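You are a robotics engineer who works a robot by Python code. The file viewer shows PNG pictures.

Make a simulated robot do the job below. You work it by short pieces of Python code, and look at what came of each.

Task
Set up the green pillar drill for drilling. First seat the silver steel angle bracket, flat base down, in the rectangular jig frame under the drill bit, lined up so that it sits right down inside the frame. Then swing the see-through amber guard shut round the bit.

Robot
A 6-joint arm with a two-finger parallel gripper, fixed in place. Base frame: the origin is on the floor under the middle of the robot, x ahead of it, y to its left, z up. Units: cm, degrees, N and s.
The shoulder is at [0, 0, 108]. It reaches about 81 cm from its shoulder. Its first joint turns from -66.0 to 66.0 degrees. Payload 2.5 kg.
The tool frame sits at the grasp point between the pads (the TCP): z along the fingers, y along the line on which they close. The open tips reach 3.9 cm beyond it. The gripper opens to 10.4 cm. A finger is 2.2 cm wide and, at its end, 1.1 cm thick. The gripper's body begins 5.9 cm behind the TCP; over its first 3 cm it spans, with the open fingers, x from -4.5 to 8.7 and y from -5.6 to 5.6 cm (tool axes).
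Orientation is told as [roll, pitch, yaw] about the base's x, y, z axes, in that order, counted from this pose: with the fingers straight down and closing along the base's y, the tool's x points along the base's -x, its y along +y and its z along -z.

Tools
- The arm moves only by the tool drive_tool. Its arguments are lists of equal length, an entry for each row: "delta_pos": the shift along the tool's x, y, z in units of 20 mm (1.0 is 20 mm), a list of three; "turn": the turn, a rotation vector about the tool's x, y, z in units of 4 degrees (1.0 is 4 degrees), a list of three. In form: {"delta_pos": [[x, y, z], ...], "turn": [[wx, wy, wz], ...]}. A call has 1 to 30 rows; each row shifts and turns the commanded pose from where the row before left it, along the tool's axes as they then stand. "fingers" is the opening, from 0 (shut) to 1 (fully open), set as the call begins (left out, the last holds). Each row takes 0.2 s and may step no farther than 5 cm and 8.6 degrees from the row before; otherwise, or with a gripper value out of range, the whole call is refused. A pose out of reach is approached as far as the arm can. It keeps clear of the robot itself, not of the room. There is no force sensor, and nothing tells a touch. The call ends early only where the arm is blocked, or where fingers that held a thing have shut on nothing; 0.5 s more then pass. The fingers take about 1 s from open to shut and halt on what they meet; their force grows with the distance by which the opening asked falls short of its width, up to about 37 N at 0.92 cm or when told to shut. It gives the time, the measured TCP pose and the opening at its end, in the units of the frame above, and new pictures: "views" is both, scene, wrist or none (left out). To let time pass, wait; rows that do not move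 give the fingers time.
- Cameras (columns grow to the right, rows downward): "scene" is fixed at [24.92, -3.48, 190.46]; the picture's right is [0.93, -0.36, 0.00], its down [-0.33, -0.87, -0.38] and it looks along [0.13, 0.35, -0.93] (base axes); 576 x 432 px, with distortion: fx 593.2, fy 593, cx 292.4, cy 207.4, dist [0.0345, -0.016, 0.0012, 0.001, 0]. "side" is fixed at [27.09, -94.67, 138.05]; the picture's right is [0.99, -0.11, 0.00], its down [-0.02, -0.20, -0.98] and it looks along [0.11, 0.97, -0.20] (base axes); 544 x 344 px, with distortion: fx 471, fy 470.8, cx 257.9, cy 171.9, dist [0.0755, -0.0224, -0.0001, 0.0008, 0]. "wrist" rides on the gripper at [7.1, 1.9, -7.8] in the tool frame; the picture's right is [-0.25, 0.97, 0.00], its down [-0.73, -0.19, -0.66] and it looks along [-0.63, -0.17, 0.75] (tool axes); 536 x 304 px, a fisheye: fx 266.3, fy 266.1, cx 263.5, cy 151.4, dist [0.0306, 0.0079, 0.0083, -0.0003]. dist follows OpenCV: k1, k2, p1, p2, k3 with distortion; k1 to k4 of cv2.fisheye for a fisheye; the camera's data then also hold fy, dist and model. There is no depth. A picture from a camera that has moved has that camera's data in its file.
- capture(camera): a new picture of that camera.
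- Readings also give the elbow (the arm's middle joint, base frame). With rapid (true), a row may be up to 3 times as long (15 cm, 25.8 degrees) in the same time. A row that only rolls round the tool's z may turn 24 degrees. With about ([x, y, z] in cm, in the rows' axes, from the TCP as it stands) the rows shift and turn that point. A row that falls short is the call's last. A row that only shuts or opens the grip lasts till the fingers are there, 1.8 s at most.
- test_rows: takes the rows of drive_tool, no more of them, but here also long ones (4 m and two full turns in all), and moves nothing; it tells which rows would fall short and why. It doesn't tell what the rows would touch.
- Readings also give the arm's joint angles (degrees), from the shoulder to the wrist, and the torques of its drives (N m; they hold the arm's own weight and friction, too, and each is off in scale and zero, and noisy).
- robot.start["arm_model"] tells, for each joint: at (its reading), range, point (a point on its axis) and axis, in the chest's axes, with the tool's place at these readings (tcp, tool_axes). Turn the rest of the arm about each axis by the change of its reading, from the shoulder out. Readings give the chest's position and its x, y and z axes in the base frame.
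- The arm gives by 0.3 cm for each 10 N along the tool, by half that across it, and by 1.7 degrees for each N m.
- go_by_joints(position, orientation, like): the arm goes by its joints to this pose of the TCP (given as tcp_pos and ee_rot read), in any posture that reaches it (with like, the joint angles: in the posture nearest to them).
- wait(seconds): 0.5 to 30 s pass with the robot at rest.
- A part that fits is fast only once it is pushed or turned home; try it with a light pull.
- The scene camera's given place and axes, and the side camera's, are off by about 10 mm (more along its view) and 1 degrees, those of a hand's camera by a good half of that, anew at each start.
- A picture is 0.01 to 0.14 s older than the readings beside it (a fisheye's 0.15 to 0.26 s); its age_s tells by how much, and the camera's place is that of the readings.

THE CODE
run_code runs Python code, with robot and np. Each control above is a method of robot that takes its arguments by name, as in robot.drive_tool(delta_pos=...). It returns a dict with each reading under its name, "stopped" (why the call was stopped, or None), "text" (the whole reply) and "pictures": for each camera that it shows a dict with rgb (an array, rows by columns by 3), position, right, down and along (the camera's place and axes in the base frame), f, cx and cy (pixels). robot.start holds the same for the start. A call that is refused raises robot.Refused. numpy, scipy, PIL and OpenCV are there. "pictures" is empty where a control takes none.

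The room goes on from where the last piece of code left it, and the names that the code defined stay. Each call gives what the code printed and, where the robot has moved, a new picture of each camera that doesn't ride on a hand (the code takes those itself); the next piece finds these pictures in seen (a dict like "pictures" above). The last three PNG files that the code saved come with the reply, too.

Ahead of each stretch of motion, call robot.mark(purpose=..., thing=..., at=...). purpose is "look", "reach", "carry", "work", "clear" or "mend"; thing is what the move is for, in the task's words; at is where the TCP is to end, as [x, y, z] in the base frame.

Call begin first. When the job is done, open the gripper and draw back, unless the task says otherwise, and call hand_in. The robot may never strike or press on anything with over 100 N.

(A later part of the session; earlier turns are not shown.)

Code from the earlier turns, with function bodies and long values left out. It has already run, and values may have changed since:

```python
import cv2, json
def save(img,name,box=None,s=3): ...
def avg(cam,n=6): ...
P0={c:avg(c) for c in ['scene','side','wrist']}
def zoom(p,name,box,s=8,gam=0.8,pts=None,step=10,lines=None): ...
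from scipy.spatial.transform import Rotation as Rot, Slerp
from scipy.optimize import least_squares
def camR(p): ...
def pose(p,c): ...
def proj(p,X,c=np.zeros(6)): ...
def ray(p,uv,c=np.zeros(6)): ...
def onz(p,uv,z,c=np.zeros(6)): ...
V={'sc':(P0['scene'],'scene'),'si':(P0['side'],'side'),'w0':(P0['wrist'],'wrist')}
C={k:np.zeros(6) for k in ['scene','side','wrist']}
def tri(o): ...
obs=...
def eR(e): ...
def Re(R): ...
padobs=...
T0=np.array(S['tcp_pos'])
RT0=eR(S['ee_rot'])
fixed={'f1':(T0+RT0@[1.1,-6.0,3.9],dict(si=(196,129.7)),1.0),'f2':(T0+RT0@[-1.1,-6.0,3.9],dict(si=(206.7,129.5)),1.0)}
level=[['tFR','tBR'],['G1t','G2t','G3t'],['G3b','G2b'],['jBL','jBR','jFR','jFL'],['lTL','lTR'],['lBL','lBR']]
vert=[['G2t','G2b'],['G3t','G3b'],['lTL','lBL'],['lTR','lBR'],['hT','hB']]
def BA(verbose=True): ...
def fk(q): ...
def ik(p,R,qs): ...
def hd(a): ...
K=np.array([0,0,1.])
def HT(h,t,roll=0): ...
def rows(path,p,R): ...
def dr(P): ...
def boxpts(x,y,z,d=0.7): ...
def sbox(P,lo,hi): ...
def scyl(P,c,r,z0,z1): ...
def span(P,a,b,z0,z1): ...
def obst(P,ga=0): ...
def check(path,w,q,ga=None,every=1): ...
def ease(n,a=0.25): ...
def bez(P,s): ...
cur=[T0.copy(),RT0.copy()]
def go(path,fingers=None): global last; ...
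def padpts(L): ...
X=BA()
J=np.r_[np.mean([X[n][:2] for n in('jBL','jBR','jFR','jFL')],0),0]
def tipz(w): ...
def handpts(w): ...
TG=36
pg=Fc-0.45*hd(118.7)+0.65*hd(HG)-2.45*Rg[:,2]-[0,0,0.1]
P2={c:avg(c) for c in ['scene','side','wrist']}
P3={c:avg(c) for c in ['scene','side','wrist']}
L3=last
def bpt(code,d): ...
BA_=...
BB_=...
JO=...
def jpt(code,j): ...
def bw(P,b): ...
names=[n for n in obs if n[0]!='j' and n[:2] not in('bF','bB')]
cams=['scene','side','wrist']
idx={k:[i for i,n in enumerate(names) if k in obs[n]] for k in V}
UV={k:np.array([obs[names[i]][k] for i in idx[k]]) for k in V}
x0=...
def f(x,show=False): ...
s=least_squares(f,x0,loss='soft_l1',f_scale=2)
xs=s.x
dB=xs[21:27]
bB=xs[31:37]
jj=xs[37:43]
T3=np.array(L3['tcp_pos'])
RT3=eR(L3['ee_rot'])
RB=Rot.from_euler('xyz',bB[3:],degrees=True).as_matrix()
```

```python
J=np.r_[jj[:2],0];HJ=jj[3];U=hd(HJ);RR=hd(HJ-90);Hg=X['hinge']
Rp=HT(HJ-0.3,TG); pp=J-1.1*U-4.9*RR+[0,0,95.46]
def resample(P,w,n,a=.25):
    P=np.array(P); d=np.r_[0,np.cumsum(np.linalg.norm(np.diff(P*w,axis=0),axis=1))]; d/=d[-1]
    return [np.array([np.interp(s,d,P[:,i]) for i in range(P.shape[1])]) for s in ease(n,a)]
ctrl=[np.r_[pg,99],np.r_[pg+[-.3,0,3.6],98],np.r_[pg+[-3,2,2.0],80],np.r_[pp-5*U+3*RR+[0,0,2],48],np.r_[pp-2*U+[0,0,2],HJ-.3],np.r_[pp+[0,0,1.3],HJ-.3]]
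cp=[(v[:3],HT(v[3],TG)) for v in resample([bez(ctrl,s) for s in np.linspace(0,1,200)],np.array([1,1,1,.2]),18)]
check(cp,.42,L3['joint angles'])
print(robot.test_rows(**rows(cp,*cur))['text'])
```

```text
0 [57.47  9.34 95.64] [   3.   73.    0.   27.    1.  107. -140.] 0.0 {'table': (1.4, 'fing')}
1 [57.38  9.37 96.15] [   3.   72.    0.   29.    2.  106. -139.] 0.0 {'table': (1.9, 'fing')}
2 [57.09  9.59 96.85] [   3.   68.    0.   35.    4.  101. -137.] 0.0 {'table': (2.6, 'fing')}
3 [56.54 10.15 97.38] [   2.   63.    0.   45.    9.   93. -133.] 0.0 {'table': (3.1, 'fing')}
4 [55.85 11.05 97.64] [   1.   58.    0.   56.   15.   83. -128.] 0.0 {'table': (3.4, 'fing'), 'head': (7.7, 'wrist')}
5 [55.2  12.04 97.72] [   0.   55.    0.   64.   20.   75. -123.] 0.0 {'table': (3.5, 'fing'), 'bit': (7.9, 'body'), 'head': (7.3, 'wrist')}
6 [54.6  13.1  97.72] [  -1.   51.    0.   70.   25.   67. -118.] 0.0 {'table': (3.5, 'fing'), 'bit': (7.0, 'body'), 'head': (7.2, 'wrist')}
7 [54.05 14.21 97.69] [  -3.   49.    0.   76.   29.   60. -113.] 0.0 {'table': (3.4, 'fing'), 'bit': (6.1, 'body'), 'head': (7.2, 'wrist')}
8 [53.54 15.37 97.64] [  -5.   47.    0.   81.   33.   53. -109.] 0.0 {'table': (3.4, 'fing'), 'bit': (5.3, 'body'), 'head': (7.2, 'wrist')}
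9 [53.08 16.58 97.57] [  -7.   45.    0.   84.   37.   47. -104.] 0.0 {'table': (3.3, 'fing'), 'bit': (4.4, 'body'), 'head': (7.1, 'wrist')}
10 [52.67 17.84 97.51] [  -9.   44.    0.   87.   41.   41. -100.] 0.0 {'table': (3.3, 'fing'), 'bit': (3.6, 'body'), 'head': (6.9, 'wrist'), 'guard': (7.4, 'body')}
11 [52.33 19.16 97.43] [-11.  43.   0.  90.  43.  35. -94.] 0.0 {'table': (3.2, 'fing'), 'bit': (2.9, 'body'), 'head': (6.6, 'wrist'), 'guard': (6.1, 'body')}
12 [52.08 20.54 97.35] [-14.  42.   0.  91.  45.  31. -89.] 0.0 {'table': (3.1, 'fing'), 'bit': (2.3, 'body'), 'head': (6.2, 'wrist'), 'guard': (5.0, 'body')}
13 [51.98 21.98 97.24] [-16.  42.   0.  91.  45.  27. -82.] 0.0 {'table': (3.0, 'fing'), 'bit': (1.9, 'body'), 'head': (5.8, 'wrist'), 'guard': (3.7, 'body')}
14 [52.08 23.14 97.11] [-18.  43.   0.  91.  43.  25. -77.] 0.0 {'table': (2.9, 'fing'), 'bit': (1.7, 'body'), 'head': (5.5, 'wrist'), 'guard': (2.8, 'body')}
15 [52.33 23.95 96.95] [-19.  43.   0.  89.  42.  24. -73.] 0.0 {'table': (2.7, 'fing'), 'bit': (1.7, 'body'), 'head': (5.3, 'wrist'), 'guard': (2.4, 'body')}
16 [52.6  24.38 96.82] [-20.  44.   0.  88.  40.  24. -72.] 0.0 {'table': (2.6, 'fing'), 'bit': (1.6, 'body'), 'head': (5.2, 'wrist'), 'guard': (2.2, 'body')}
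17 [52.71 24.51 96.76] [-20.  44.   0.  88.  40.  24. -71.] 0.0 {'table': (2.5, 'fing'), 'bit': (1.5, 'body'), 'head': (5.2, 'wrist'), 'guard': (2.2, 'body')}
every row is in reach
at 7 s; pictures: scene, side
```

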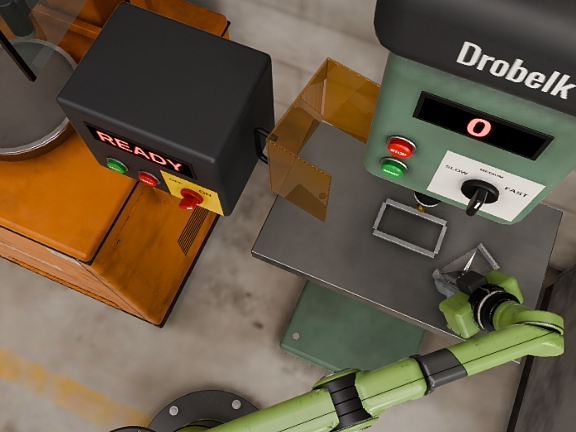

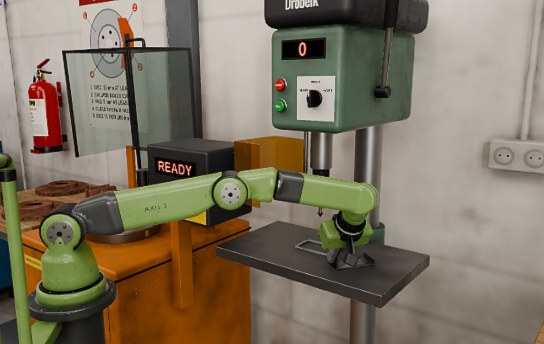

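```python
robot.mark(purpose='carry',thing='silver steel angle bracket',at=pp.tolist())
go(cp)
P4={c:avg(c) for c in ['scene','side','wrist']}; L4=last
def blines(b):
    Ls=[['Tobn','Sobn','Sobf','Tobf','Tobn'],['Tobn','Totn','Totf','Tobf'],['Sobn','Sotn','Sotf','Sobf']]
    return [np.concatenate([np.linspace(bw(bpt(m,dB),b),bw(bpt(n,dB),b),6) for m,n in zip(L[:-1],L[1:])]) for L in Ls]
def jlines():
    L=['FL','FR','BR','BL','FL']; return [np.concatenate([np.linspace(jpt(m,jj),jpt(n,jj),6) for m,n in zip(L[:-1],L[1:])])]
def held(L):
    R=eR(L['ee_rot'])@RT3.T; return np.r_[np.array(L['tcp_pos'])+R@(bB[:3]-T3),Rot.from_matrix(R@RB).as_euler('xyz',degrees=True)]
b4=held(L4);print(b4,dr(b4[:3]))
def cor(b): return np.r_[[bw(bpt(n,dB),b) for n in['Tobn','Sobn','Sobf','Tobf','Totn','Totf','Sotn','Sotf']],[jpt(n,jj) for n in['FL','FR','BR','BL']]]
zoom(P4['wrist'],'a.png',(60,10,340,180),5,0.7,pts=proj(P4['wrist'],cor(b4),C['wrist']))
zoom(P4['side'],'b.png',(260,180,360,270),10,0.65,pts=proj(P4['side'],cor(b4),C['side']))
zoom(P4['scene'],'c.png',(360,185,460,270),12,0.8,pts=proj(P4['scene'],cor(b4),C['scene']))
```

```text
clock: 10.5
tcp_pos: [52.43, 24.47, 97.04]
ee_rot: [0.0, -36.0, 45.4]
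width: 0.42
joint angles: [-19.7, 43.9, 0.0, 88.1, 39.6, 24.1, -71.1]
joint torques: [-0.29, -12.78, 0.07, -4.58, 0.17, -0.22, -0.02]
elbow: [23.37, 8.55, 129.89]
joints allow a turn about the tool's z of: [240.0, -100.0]
chest position: [-0.04, -0.05, 107.96]
chest axes: [[1.0, 0.0, 0.0], [0.0, 1.0, 0.0], [0.0, 0.0, 1.0]]
aim [52.71 24.51 96.76] [  0.   -36.    45.21]
[ 56.74  21.8   93.51   0.14   0.17 -44.37] [-0.2  -0.13 93.51]
at 11 s; pictures: scene, side, a.png, b.png, c.png
```

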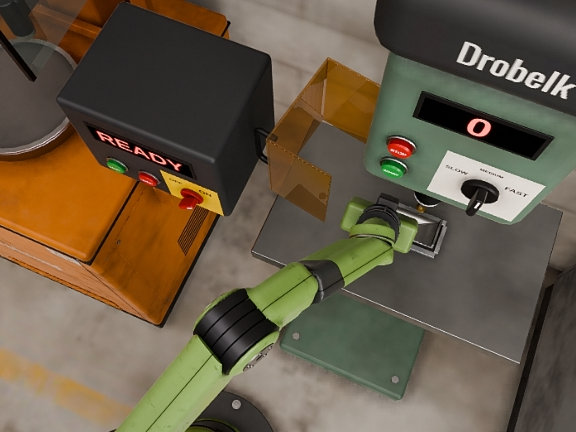

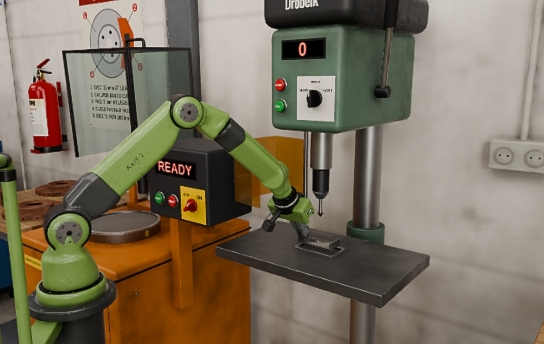

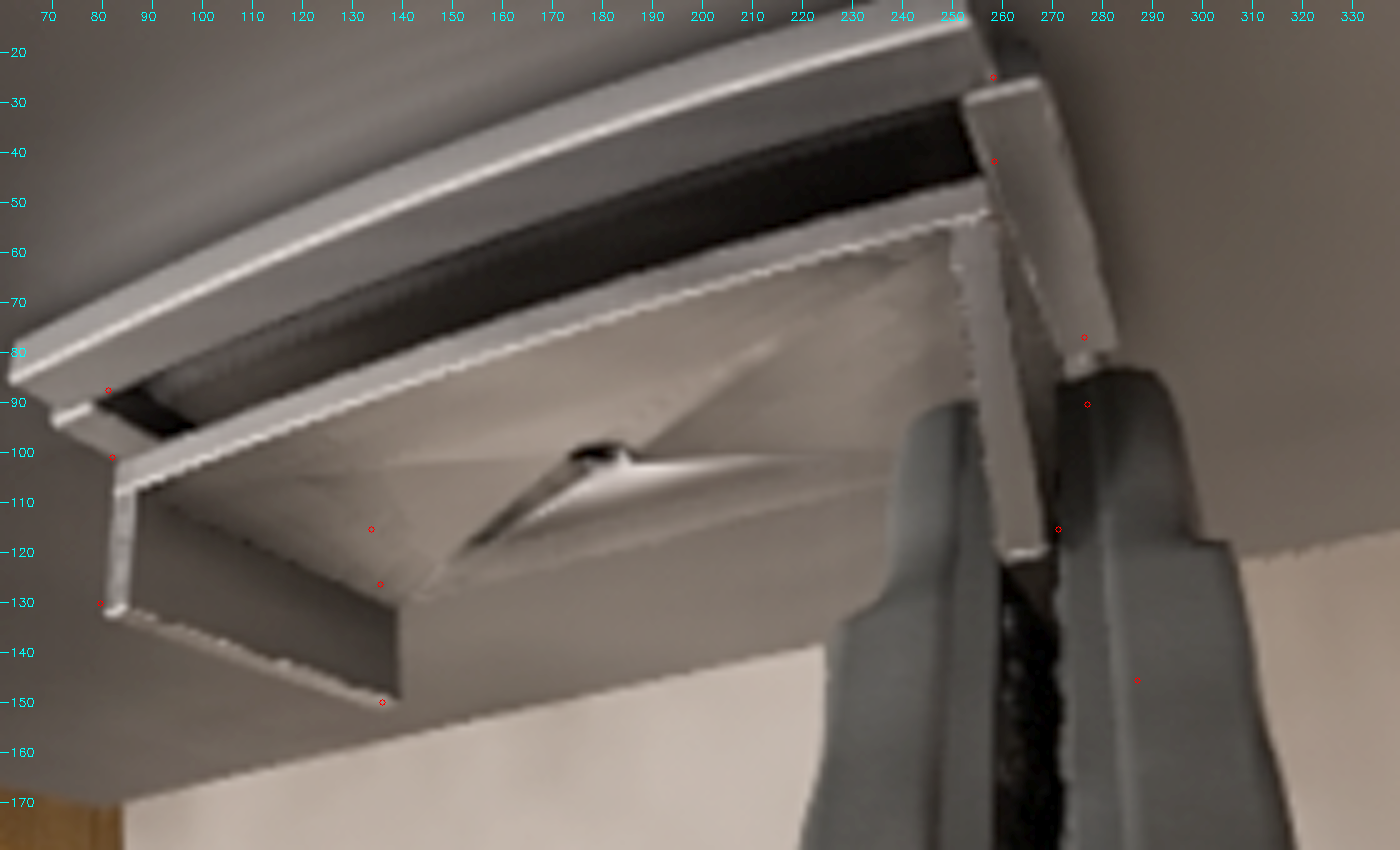

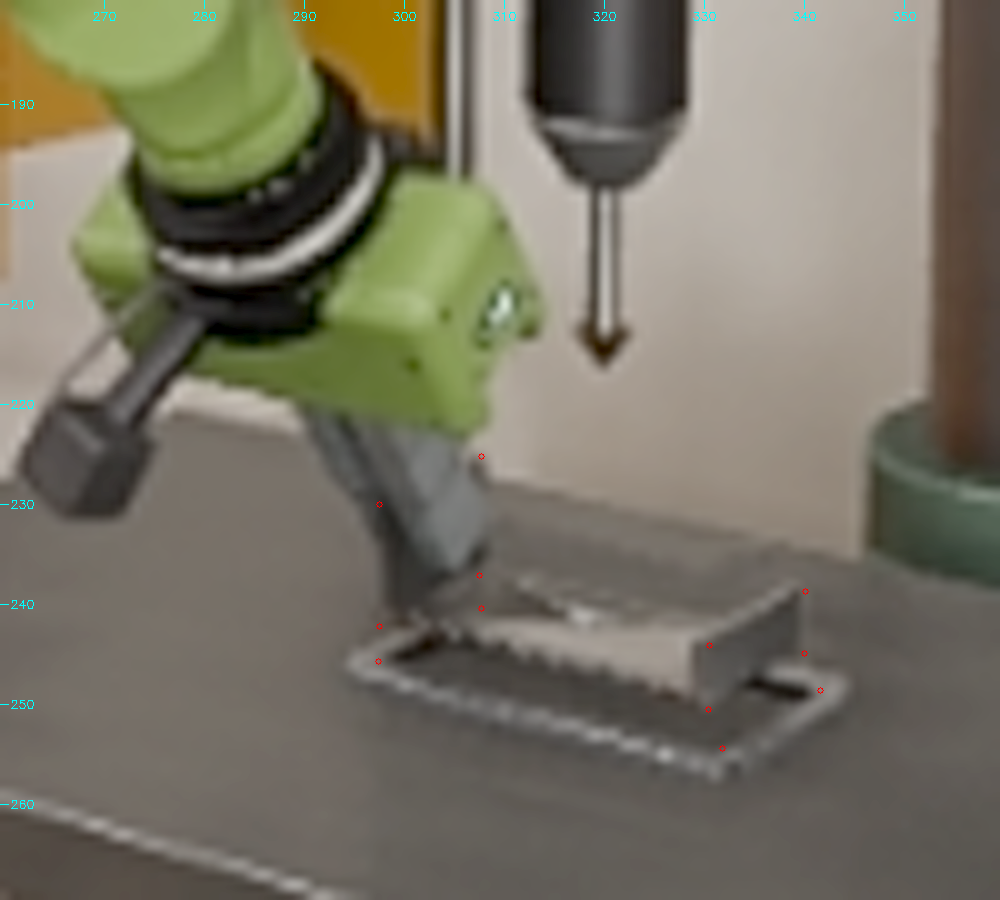

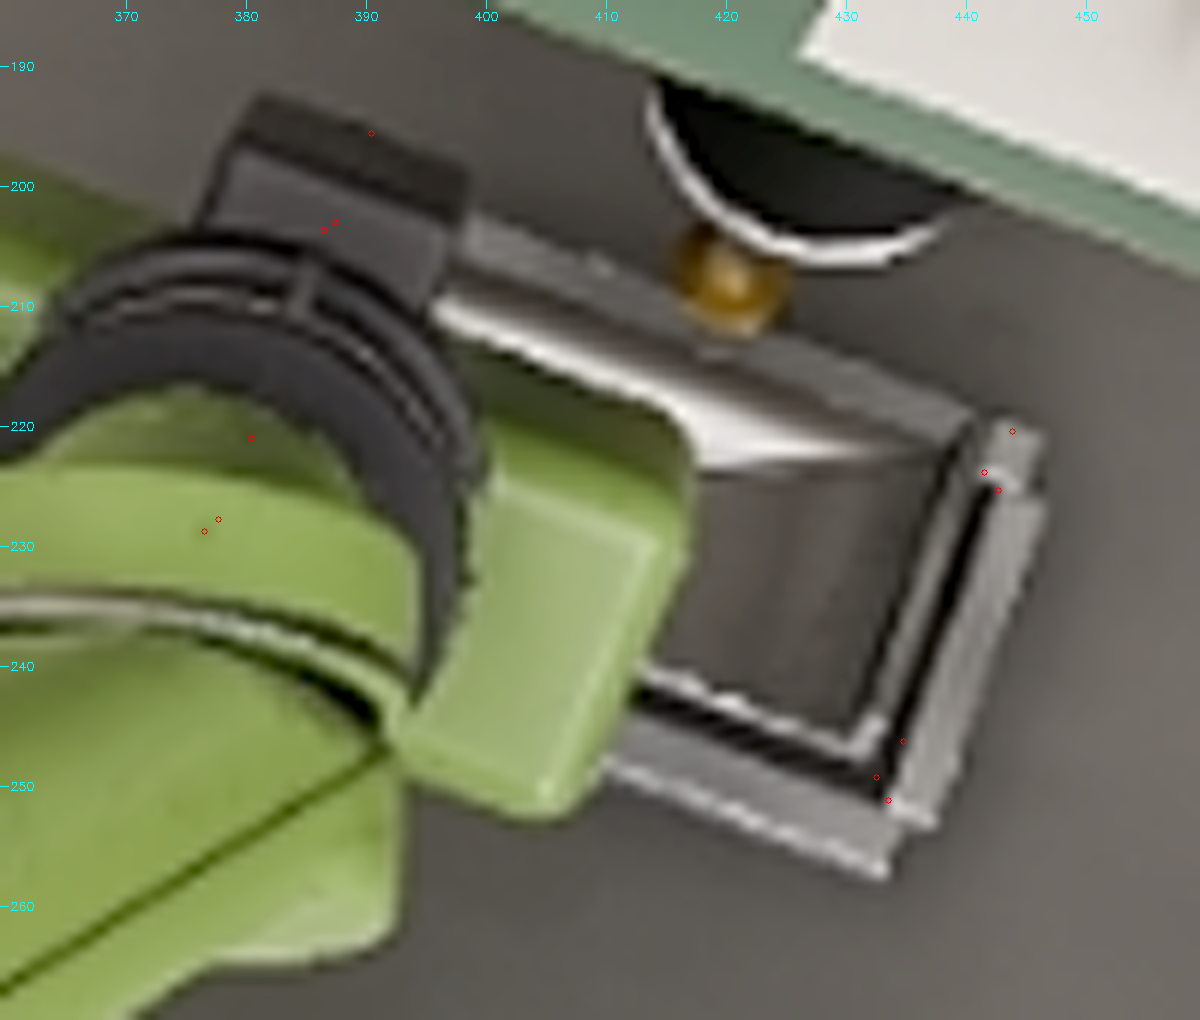

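```python
def wproj(P,b):  # world points into the wrist picture, given the held bracket's world pose b
    Rb=Rot.from_euler('xyz',b[3:],degrees=True).as_matrix()
    return proj(P3['wrist'],bw((np.atleast_2d(P)-b[:3])@Rb,bB),C['wrist'])
def dline(uv,L):
    a=L[:-1];d=np.diff(L,axis=0); s=np.clip(((uv-a)*d).sum(1)/(d*d).sum(1),0,1); e=uv-a-s[:,None]*d; i=np.linalg.norm(e,axis=1).argmin()
    return (d[i,0]*e[i,1]-d[i,1]*e[i,0])/np.linalg.norm(d[i])
def fit4(ww,ws):
    def f(b):
        r=[(wproj([jpt('FL',jj),jpt('FR',jj)],b)-[(252,29),(78.5,89.7)]).ravel()*ww]
        Ll=wproj(np.linspace(jpt('FL',jj),jpt('BL',jj),20),b); r.append([dline(np.array(u),Ll)*ww for u in[(257.3,45),(266,67)]])
        o=dict(Sotf=(441.7,219.3),Sotn=(433.5,244.7),Sobn=(431,248),Sobf=(440,223.3))
        r.append((proj(P0['scene'],bw(np.array([bpt(n,dB) for n in o]),b),C['scene'])-np.array(list(o.values()))).ravel()*2*ws)
        o=dict(Sobn=(329,250),Sotf=(339.6,237.6))
        r.append((proj(P0['side'],bw(np.array([bpt(n,dB) for n in o]),b),C['side'])-np.array(list(o.values()))).ravel()*2*ws)
        r.append((b[3:]-b4[3:])/.4); r.append((b[:3]-b4[:3])/[.4,.4,.15])
        return np.concatenate(r)
    s=least_squares(f,b4); print(dr(s.x[:3]),s.x[3:],s.x[5]-(HJ-90),s.fun.round(1)); return s.x
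fit4(1,0);fit4(0,1);b=fit4(1,1)
zoom(P4['wrist'],'a.png',(50,0,310,160),5,0.7,pts=wproj(cor(b),b))
zoom(P4['scene'],'c.png',(400,205,455,265),18,0.7,pts=proj(P4['scene'],cor(b),C['scene']),step=5)
```

```text
[-0.2  -0.37 93.56] [  0.11   0.11 -44.27] 0.2142322939236081 [-0.5  0.1 -0.1  0.2  0.5  0.3  0.   0.   0.   0.   0.   0.   0.  -0.   0.  -0.  -0.   0.  -0.1 -0.2  0.2 -0.4  0.4  0.3]
[-0.14 -0.45 93.57] [  0.06   0.12 -44.35] 0.1341303657209636 [-0.  -0.  -0.   0.  -0.  -0.   1.2  0.  -0.7  0.7 -0.1  0.3 -0.1 -1.2  0.7 -0.4 -1.   1.  -0.2 -0.1  0.  -0.5  0.7  0.4]
[-0.19 -0.4  93.58] [  0.03  -0.02 -44.16] 0.3302142503944907 [-1.   0.2 -0.5 -0.3 -0.1 -0.2  1.5  0.5 -0.1  1.2  0.5  0.8  0.3 -0.7  1.  -0.3 -0.9  1.  -0.3 -0.5  0.5 -0.5  0.5  0.5]
at 11 s; pictures: a.png, c.png
```

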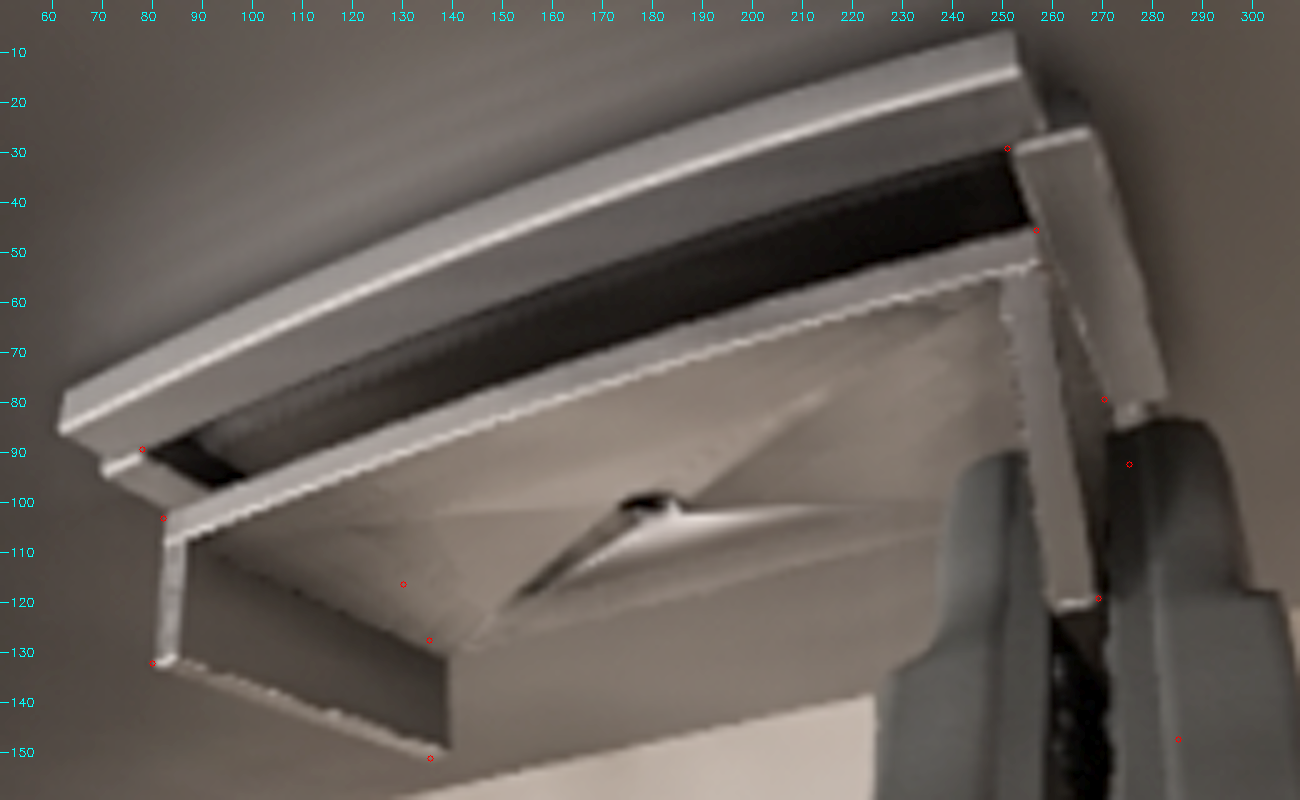

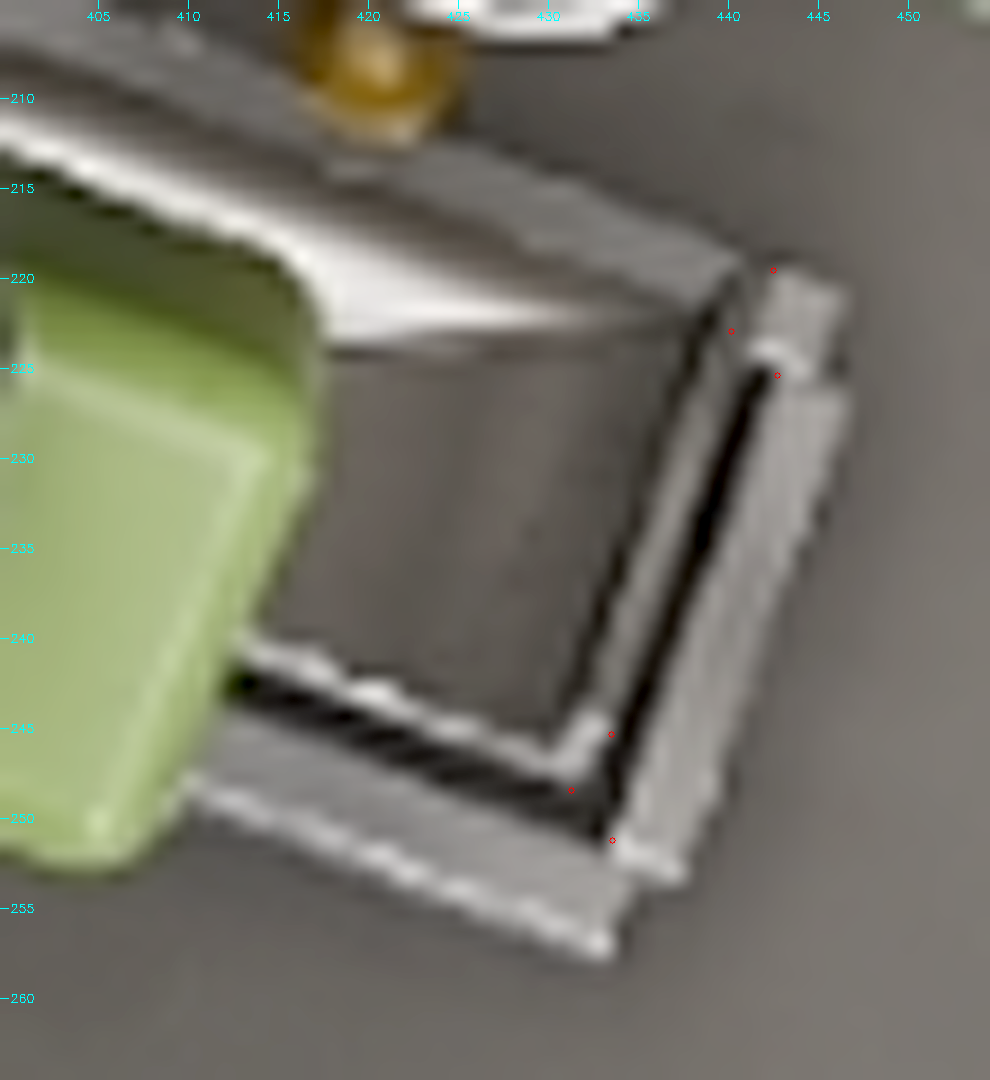

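```python
p5=cur[0]+0.19*U+0.38*RR-[0,0,0.9]; R5=HT(HJ-0.45,TG)
robot.mark(purpose='carry',thing='silver steel angle bracket',at=(p5-[0,0,.75]).tolist())
go([(bez([cur[0],p5+[0,0,.5],p5],s),R5) for s in (.3,.7,1)])
P5={c:avg(c) for c in ['scene','side','wrist']}; L5=last
b5=b.copy(); b5[:3]+=0.19*U+0.38*RR-[0,0,.9]; b5[5]-=.15
zoom(P5['wrist'],'a.png',(50,0,310,160),5,0.7,pts=wproj(cor(b5),b5))
zoom(P5['scene'],'c.png',(400,205,455,265),18,0.7,pts=proj(P5['scene'],cor(b5),C['scene']),step=5)
```

```text
clock: 11.4
tcp_pos: [53.1, 24.46, 96.08]
ee_rot: [0.0, -36.0, 45.4]
width: 0.42
joint angles: [-19.4, 45.5, 0.0, 87.1, 41.2, 23.8, -72.9]
joint torques: [-0.05, -13.17, 0.16, -4.6, 0.34, -0.42, -0.1]
elbow: [23.87, 8.37, 128.78]
joints allow a turn about the tool's z of: [240.0, -100.0]
chest position: [-0.04, -0.05, 107.96]
chest axes: [[1.0, 0.0, 0.0], [0.0, 1.0, 0.0], [0.0, 0.0, 1.0]]
aim [53.11 24.38 95.86] [  0.   -36.    45.06]
at 11 s; pictures: scene, side, a.png, c.png
```

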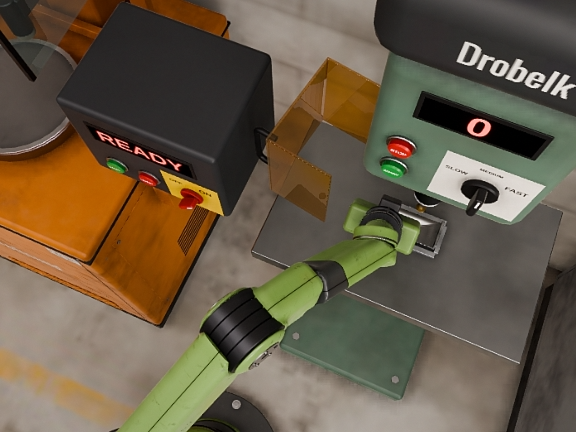

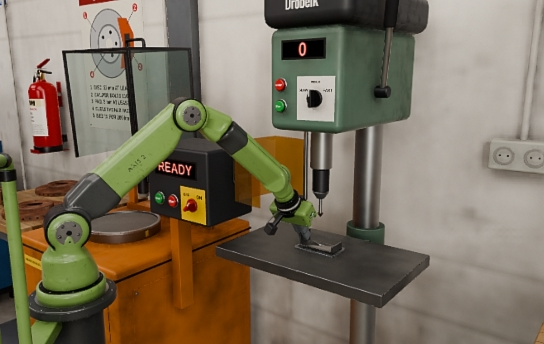

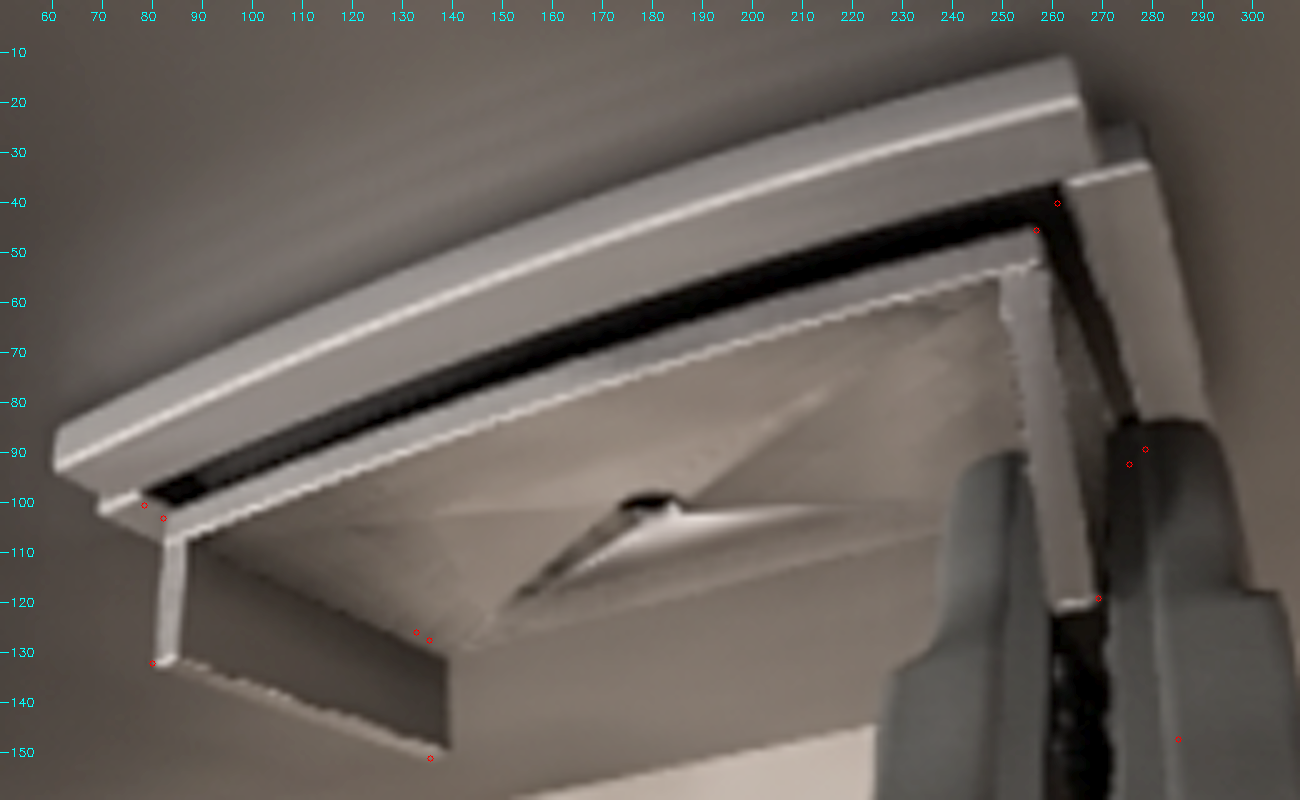

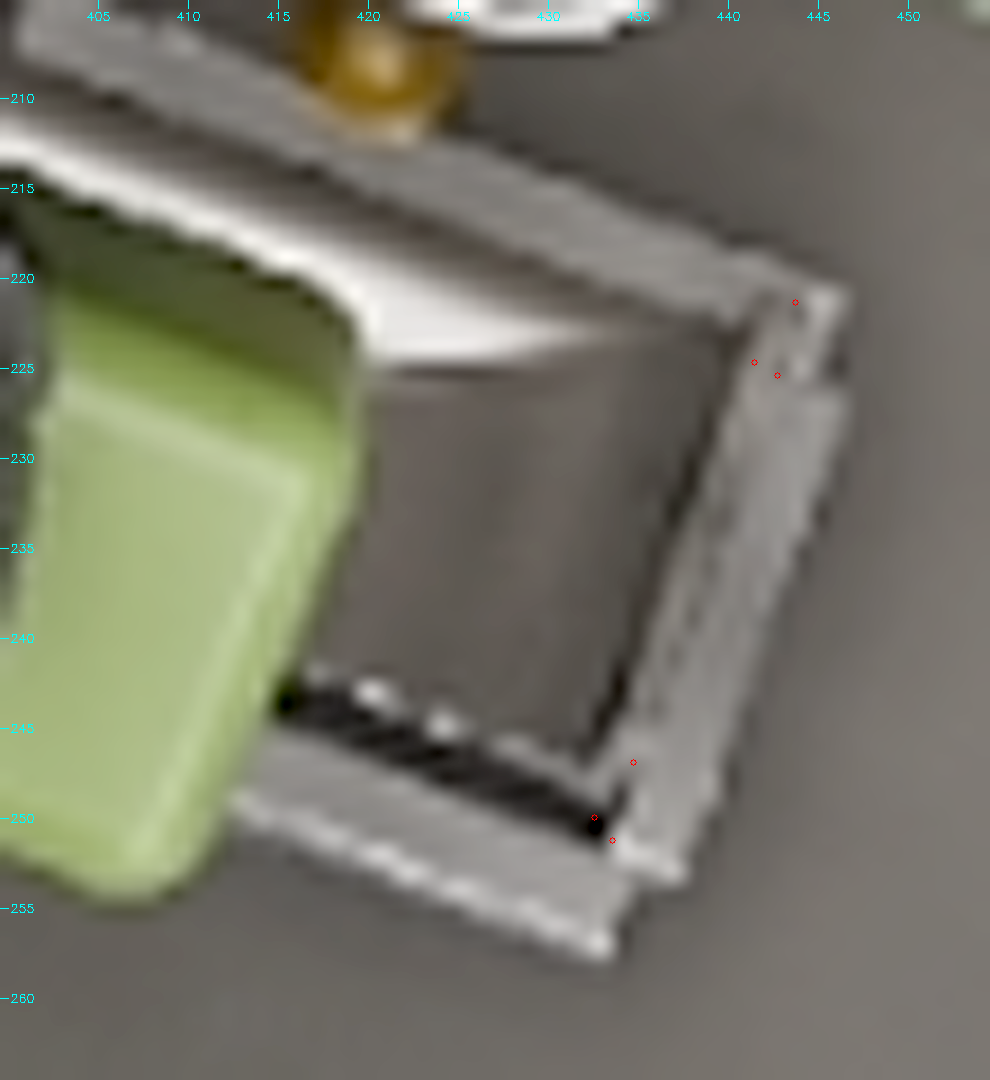

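```python
def fitb(b0,wo,so,ww=1,ws=1):
    def f(b):
        r=[(wproj([jpt(n,jj) for n in wo],b)-np.array(list(wo.values()))).ravel()*ww]
        r.append((proj(P0['scene'],bw(np.array([bpt(n,dB) for n in so]),b),C['scene'])-np.array(list(so.values()))).ravel()*2*ws)
        r.append((b[3:]-b0[3:])/.3); r.append((b[:3]-b0[:3])/[.4,.4,.12])
        return np.concatenate(r)
    s=least_squares(f,b0); print(dr(s.x[:3]),s.x[3:],round(s.x[5]-(HJ-90),2),s.fun.round(1)); return s.x
h5=held(L5);print(dr(h5[:3]),h5[3:])
print('camera moved',(P5['wrist']['position']-P4['wrist']['position'])@np.array([U,RR,K]).T)
def shift(A,B,box):
    a=cv2.cvtColor(A['rgb'],cv2.COLOR_RGB2GRAY).astype(np.float32);b=cv2.cvtColor(B['rgb'],cv2.COLOR_RGB2GRAY).astype(np.float32)
    t=cv2.resize(a[box[1]:box[3],box[0]:box[2]],None,fx=10,fy=10,interpolation=cv2.INTER_CUBIC);m=7
    I=cv2.resize(b[box[1]-m:box[3]+m,box[0]-m:box[2]+m],None,fx=10,fy=10,interpolation=cv2.INTER_CUBIC)
    _,v,_,l=cv2.minMaxLoc(cv2.matchTemplate(I,t,cv2.TM_CCOEFF_NORMED)); return np.array(l)/10-m
def handshift(A,B,L):
    s1=shift(A['scene'],B['scene'],(398,222,416,250)); s2=shift(A['side'],B['side'],(294,200,312,220))
    P=np.array(L['tcp_pos'])+eR(L['ee_rot'])@[0,-5,-10]
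    d=least_squares(lambda d:np.r_[(proj(P0['scene'],P+d,C['scene'])-proj(P0['scene'],P,C['scene']))[0]-s1,(proj(P0['side'],P+d,C['side'])-proj(P0['side'],P,C['side']))[0]-s2],np.zeros(3))
    print('hand moved',s1,s2,d.x@np.array([U,RR,K]).T,d.fun)
handshift(P4,P5,L4)
b5=fitb(h5,dict(FL=(261,36),FR=(77.3,98)),dict(Sobn=(432.8,249)))
```

```text
[ 0.26  0.36 92.55] [  0.14   0.17 -44.37]
camera moved [ 0.21  0.41 -1.01]
hand moved [2.5 1. ] [2.2 3.4] [ 0.33  0.45 -0.87] [-0.02  0.01  0.04 -0.01]
[ 0.18  0.04 92.73] [  0.09   0.11 -44.41] 0.07 [ 0.1  0.1 -0.4  0.7  0.8  0.1 -0.2 -0.2 -0.1 -0.7  0.4  1.5]
at 11 s; pictures: none, as the robot has not moved
```

```python
c0=cur[0].copy(); lat=-0.14*U-0.03*RR
p6=c0+lat-[0,0,0.82]
robot.mark(purpose='carry',thing='silver steel angle bracket',at=p6.tolist())
go([(c0+lat-[0,0,z],R5) for z in (.1,.3,.58,.82)])
P6={c:avg(c) for c in ['scene','side','wrist']}; L6=last
handshift(P5,P6,L5)
b6=np.r_[J[:2],91.97,0,0,HJ-90]
zoom(P6['wrist'],'a.png',(50,0,310,160),5,0.7,pts=wproj(cor(b6),b6))
zoom(P6['side'],'b.png',(280,210,360,270),12,0.65,pts=proj(P4['side'],cor(b6),C['side']))
zoom(P6['scene'],'c.png',(400,205,455,265),18,0.7,pts=proj(P5['scene'],cor(b6),C['scene']),step=5)
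```

```text
clock: 12.5
tcp_pos: [52.84, 24.27, 95.42]
ee_rot: [-0.2, -36.1, 45.5]
width: 0.42
joint angles: [-19.3, 45.8, 0.0, 88.2, 44.6, 22.6, -76.0]
joint torques: [-0.7, -9.78, 0.13, -2.43, 0.02, 0.03, -0.02]
elbow: [24.01, 8.49, 128.95]
joints allow a turn about the tool's z of: [250.0, -90.0]
chest position: [-0.04, -0.06, 107.96]
chest axes: [[1.0, 0.0, 0.0], [0.0, 1.0, 0.0], [0.0, 0.0, 1.0]]
aim [52.99 24.3  95.04] [  0.   -36.    45.06]
hand moved [-1.6  2.5] [-0.7  2.9] [-0.21 -0.05 -0.71] [-0.02  0.01  0.04 -0.01]
at 12 s; pictures: scene, side, a.png, b.png, c.png
```

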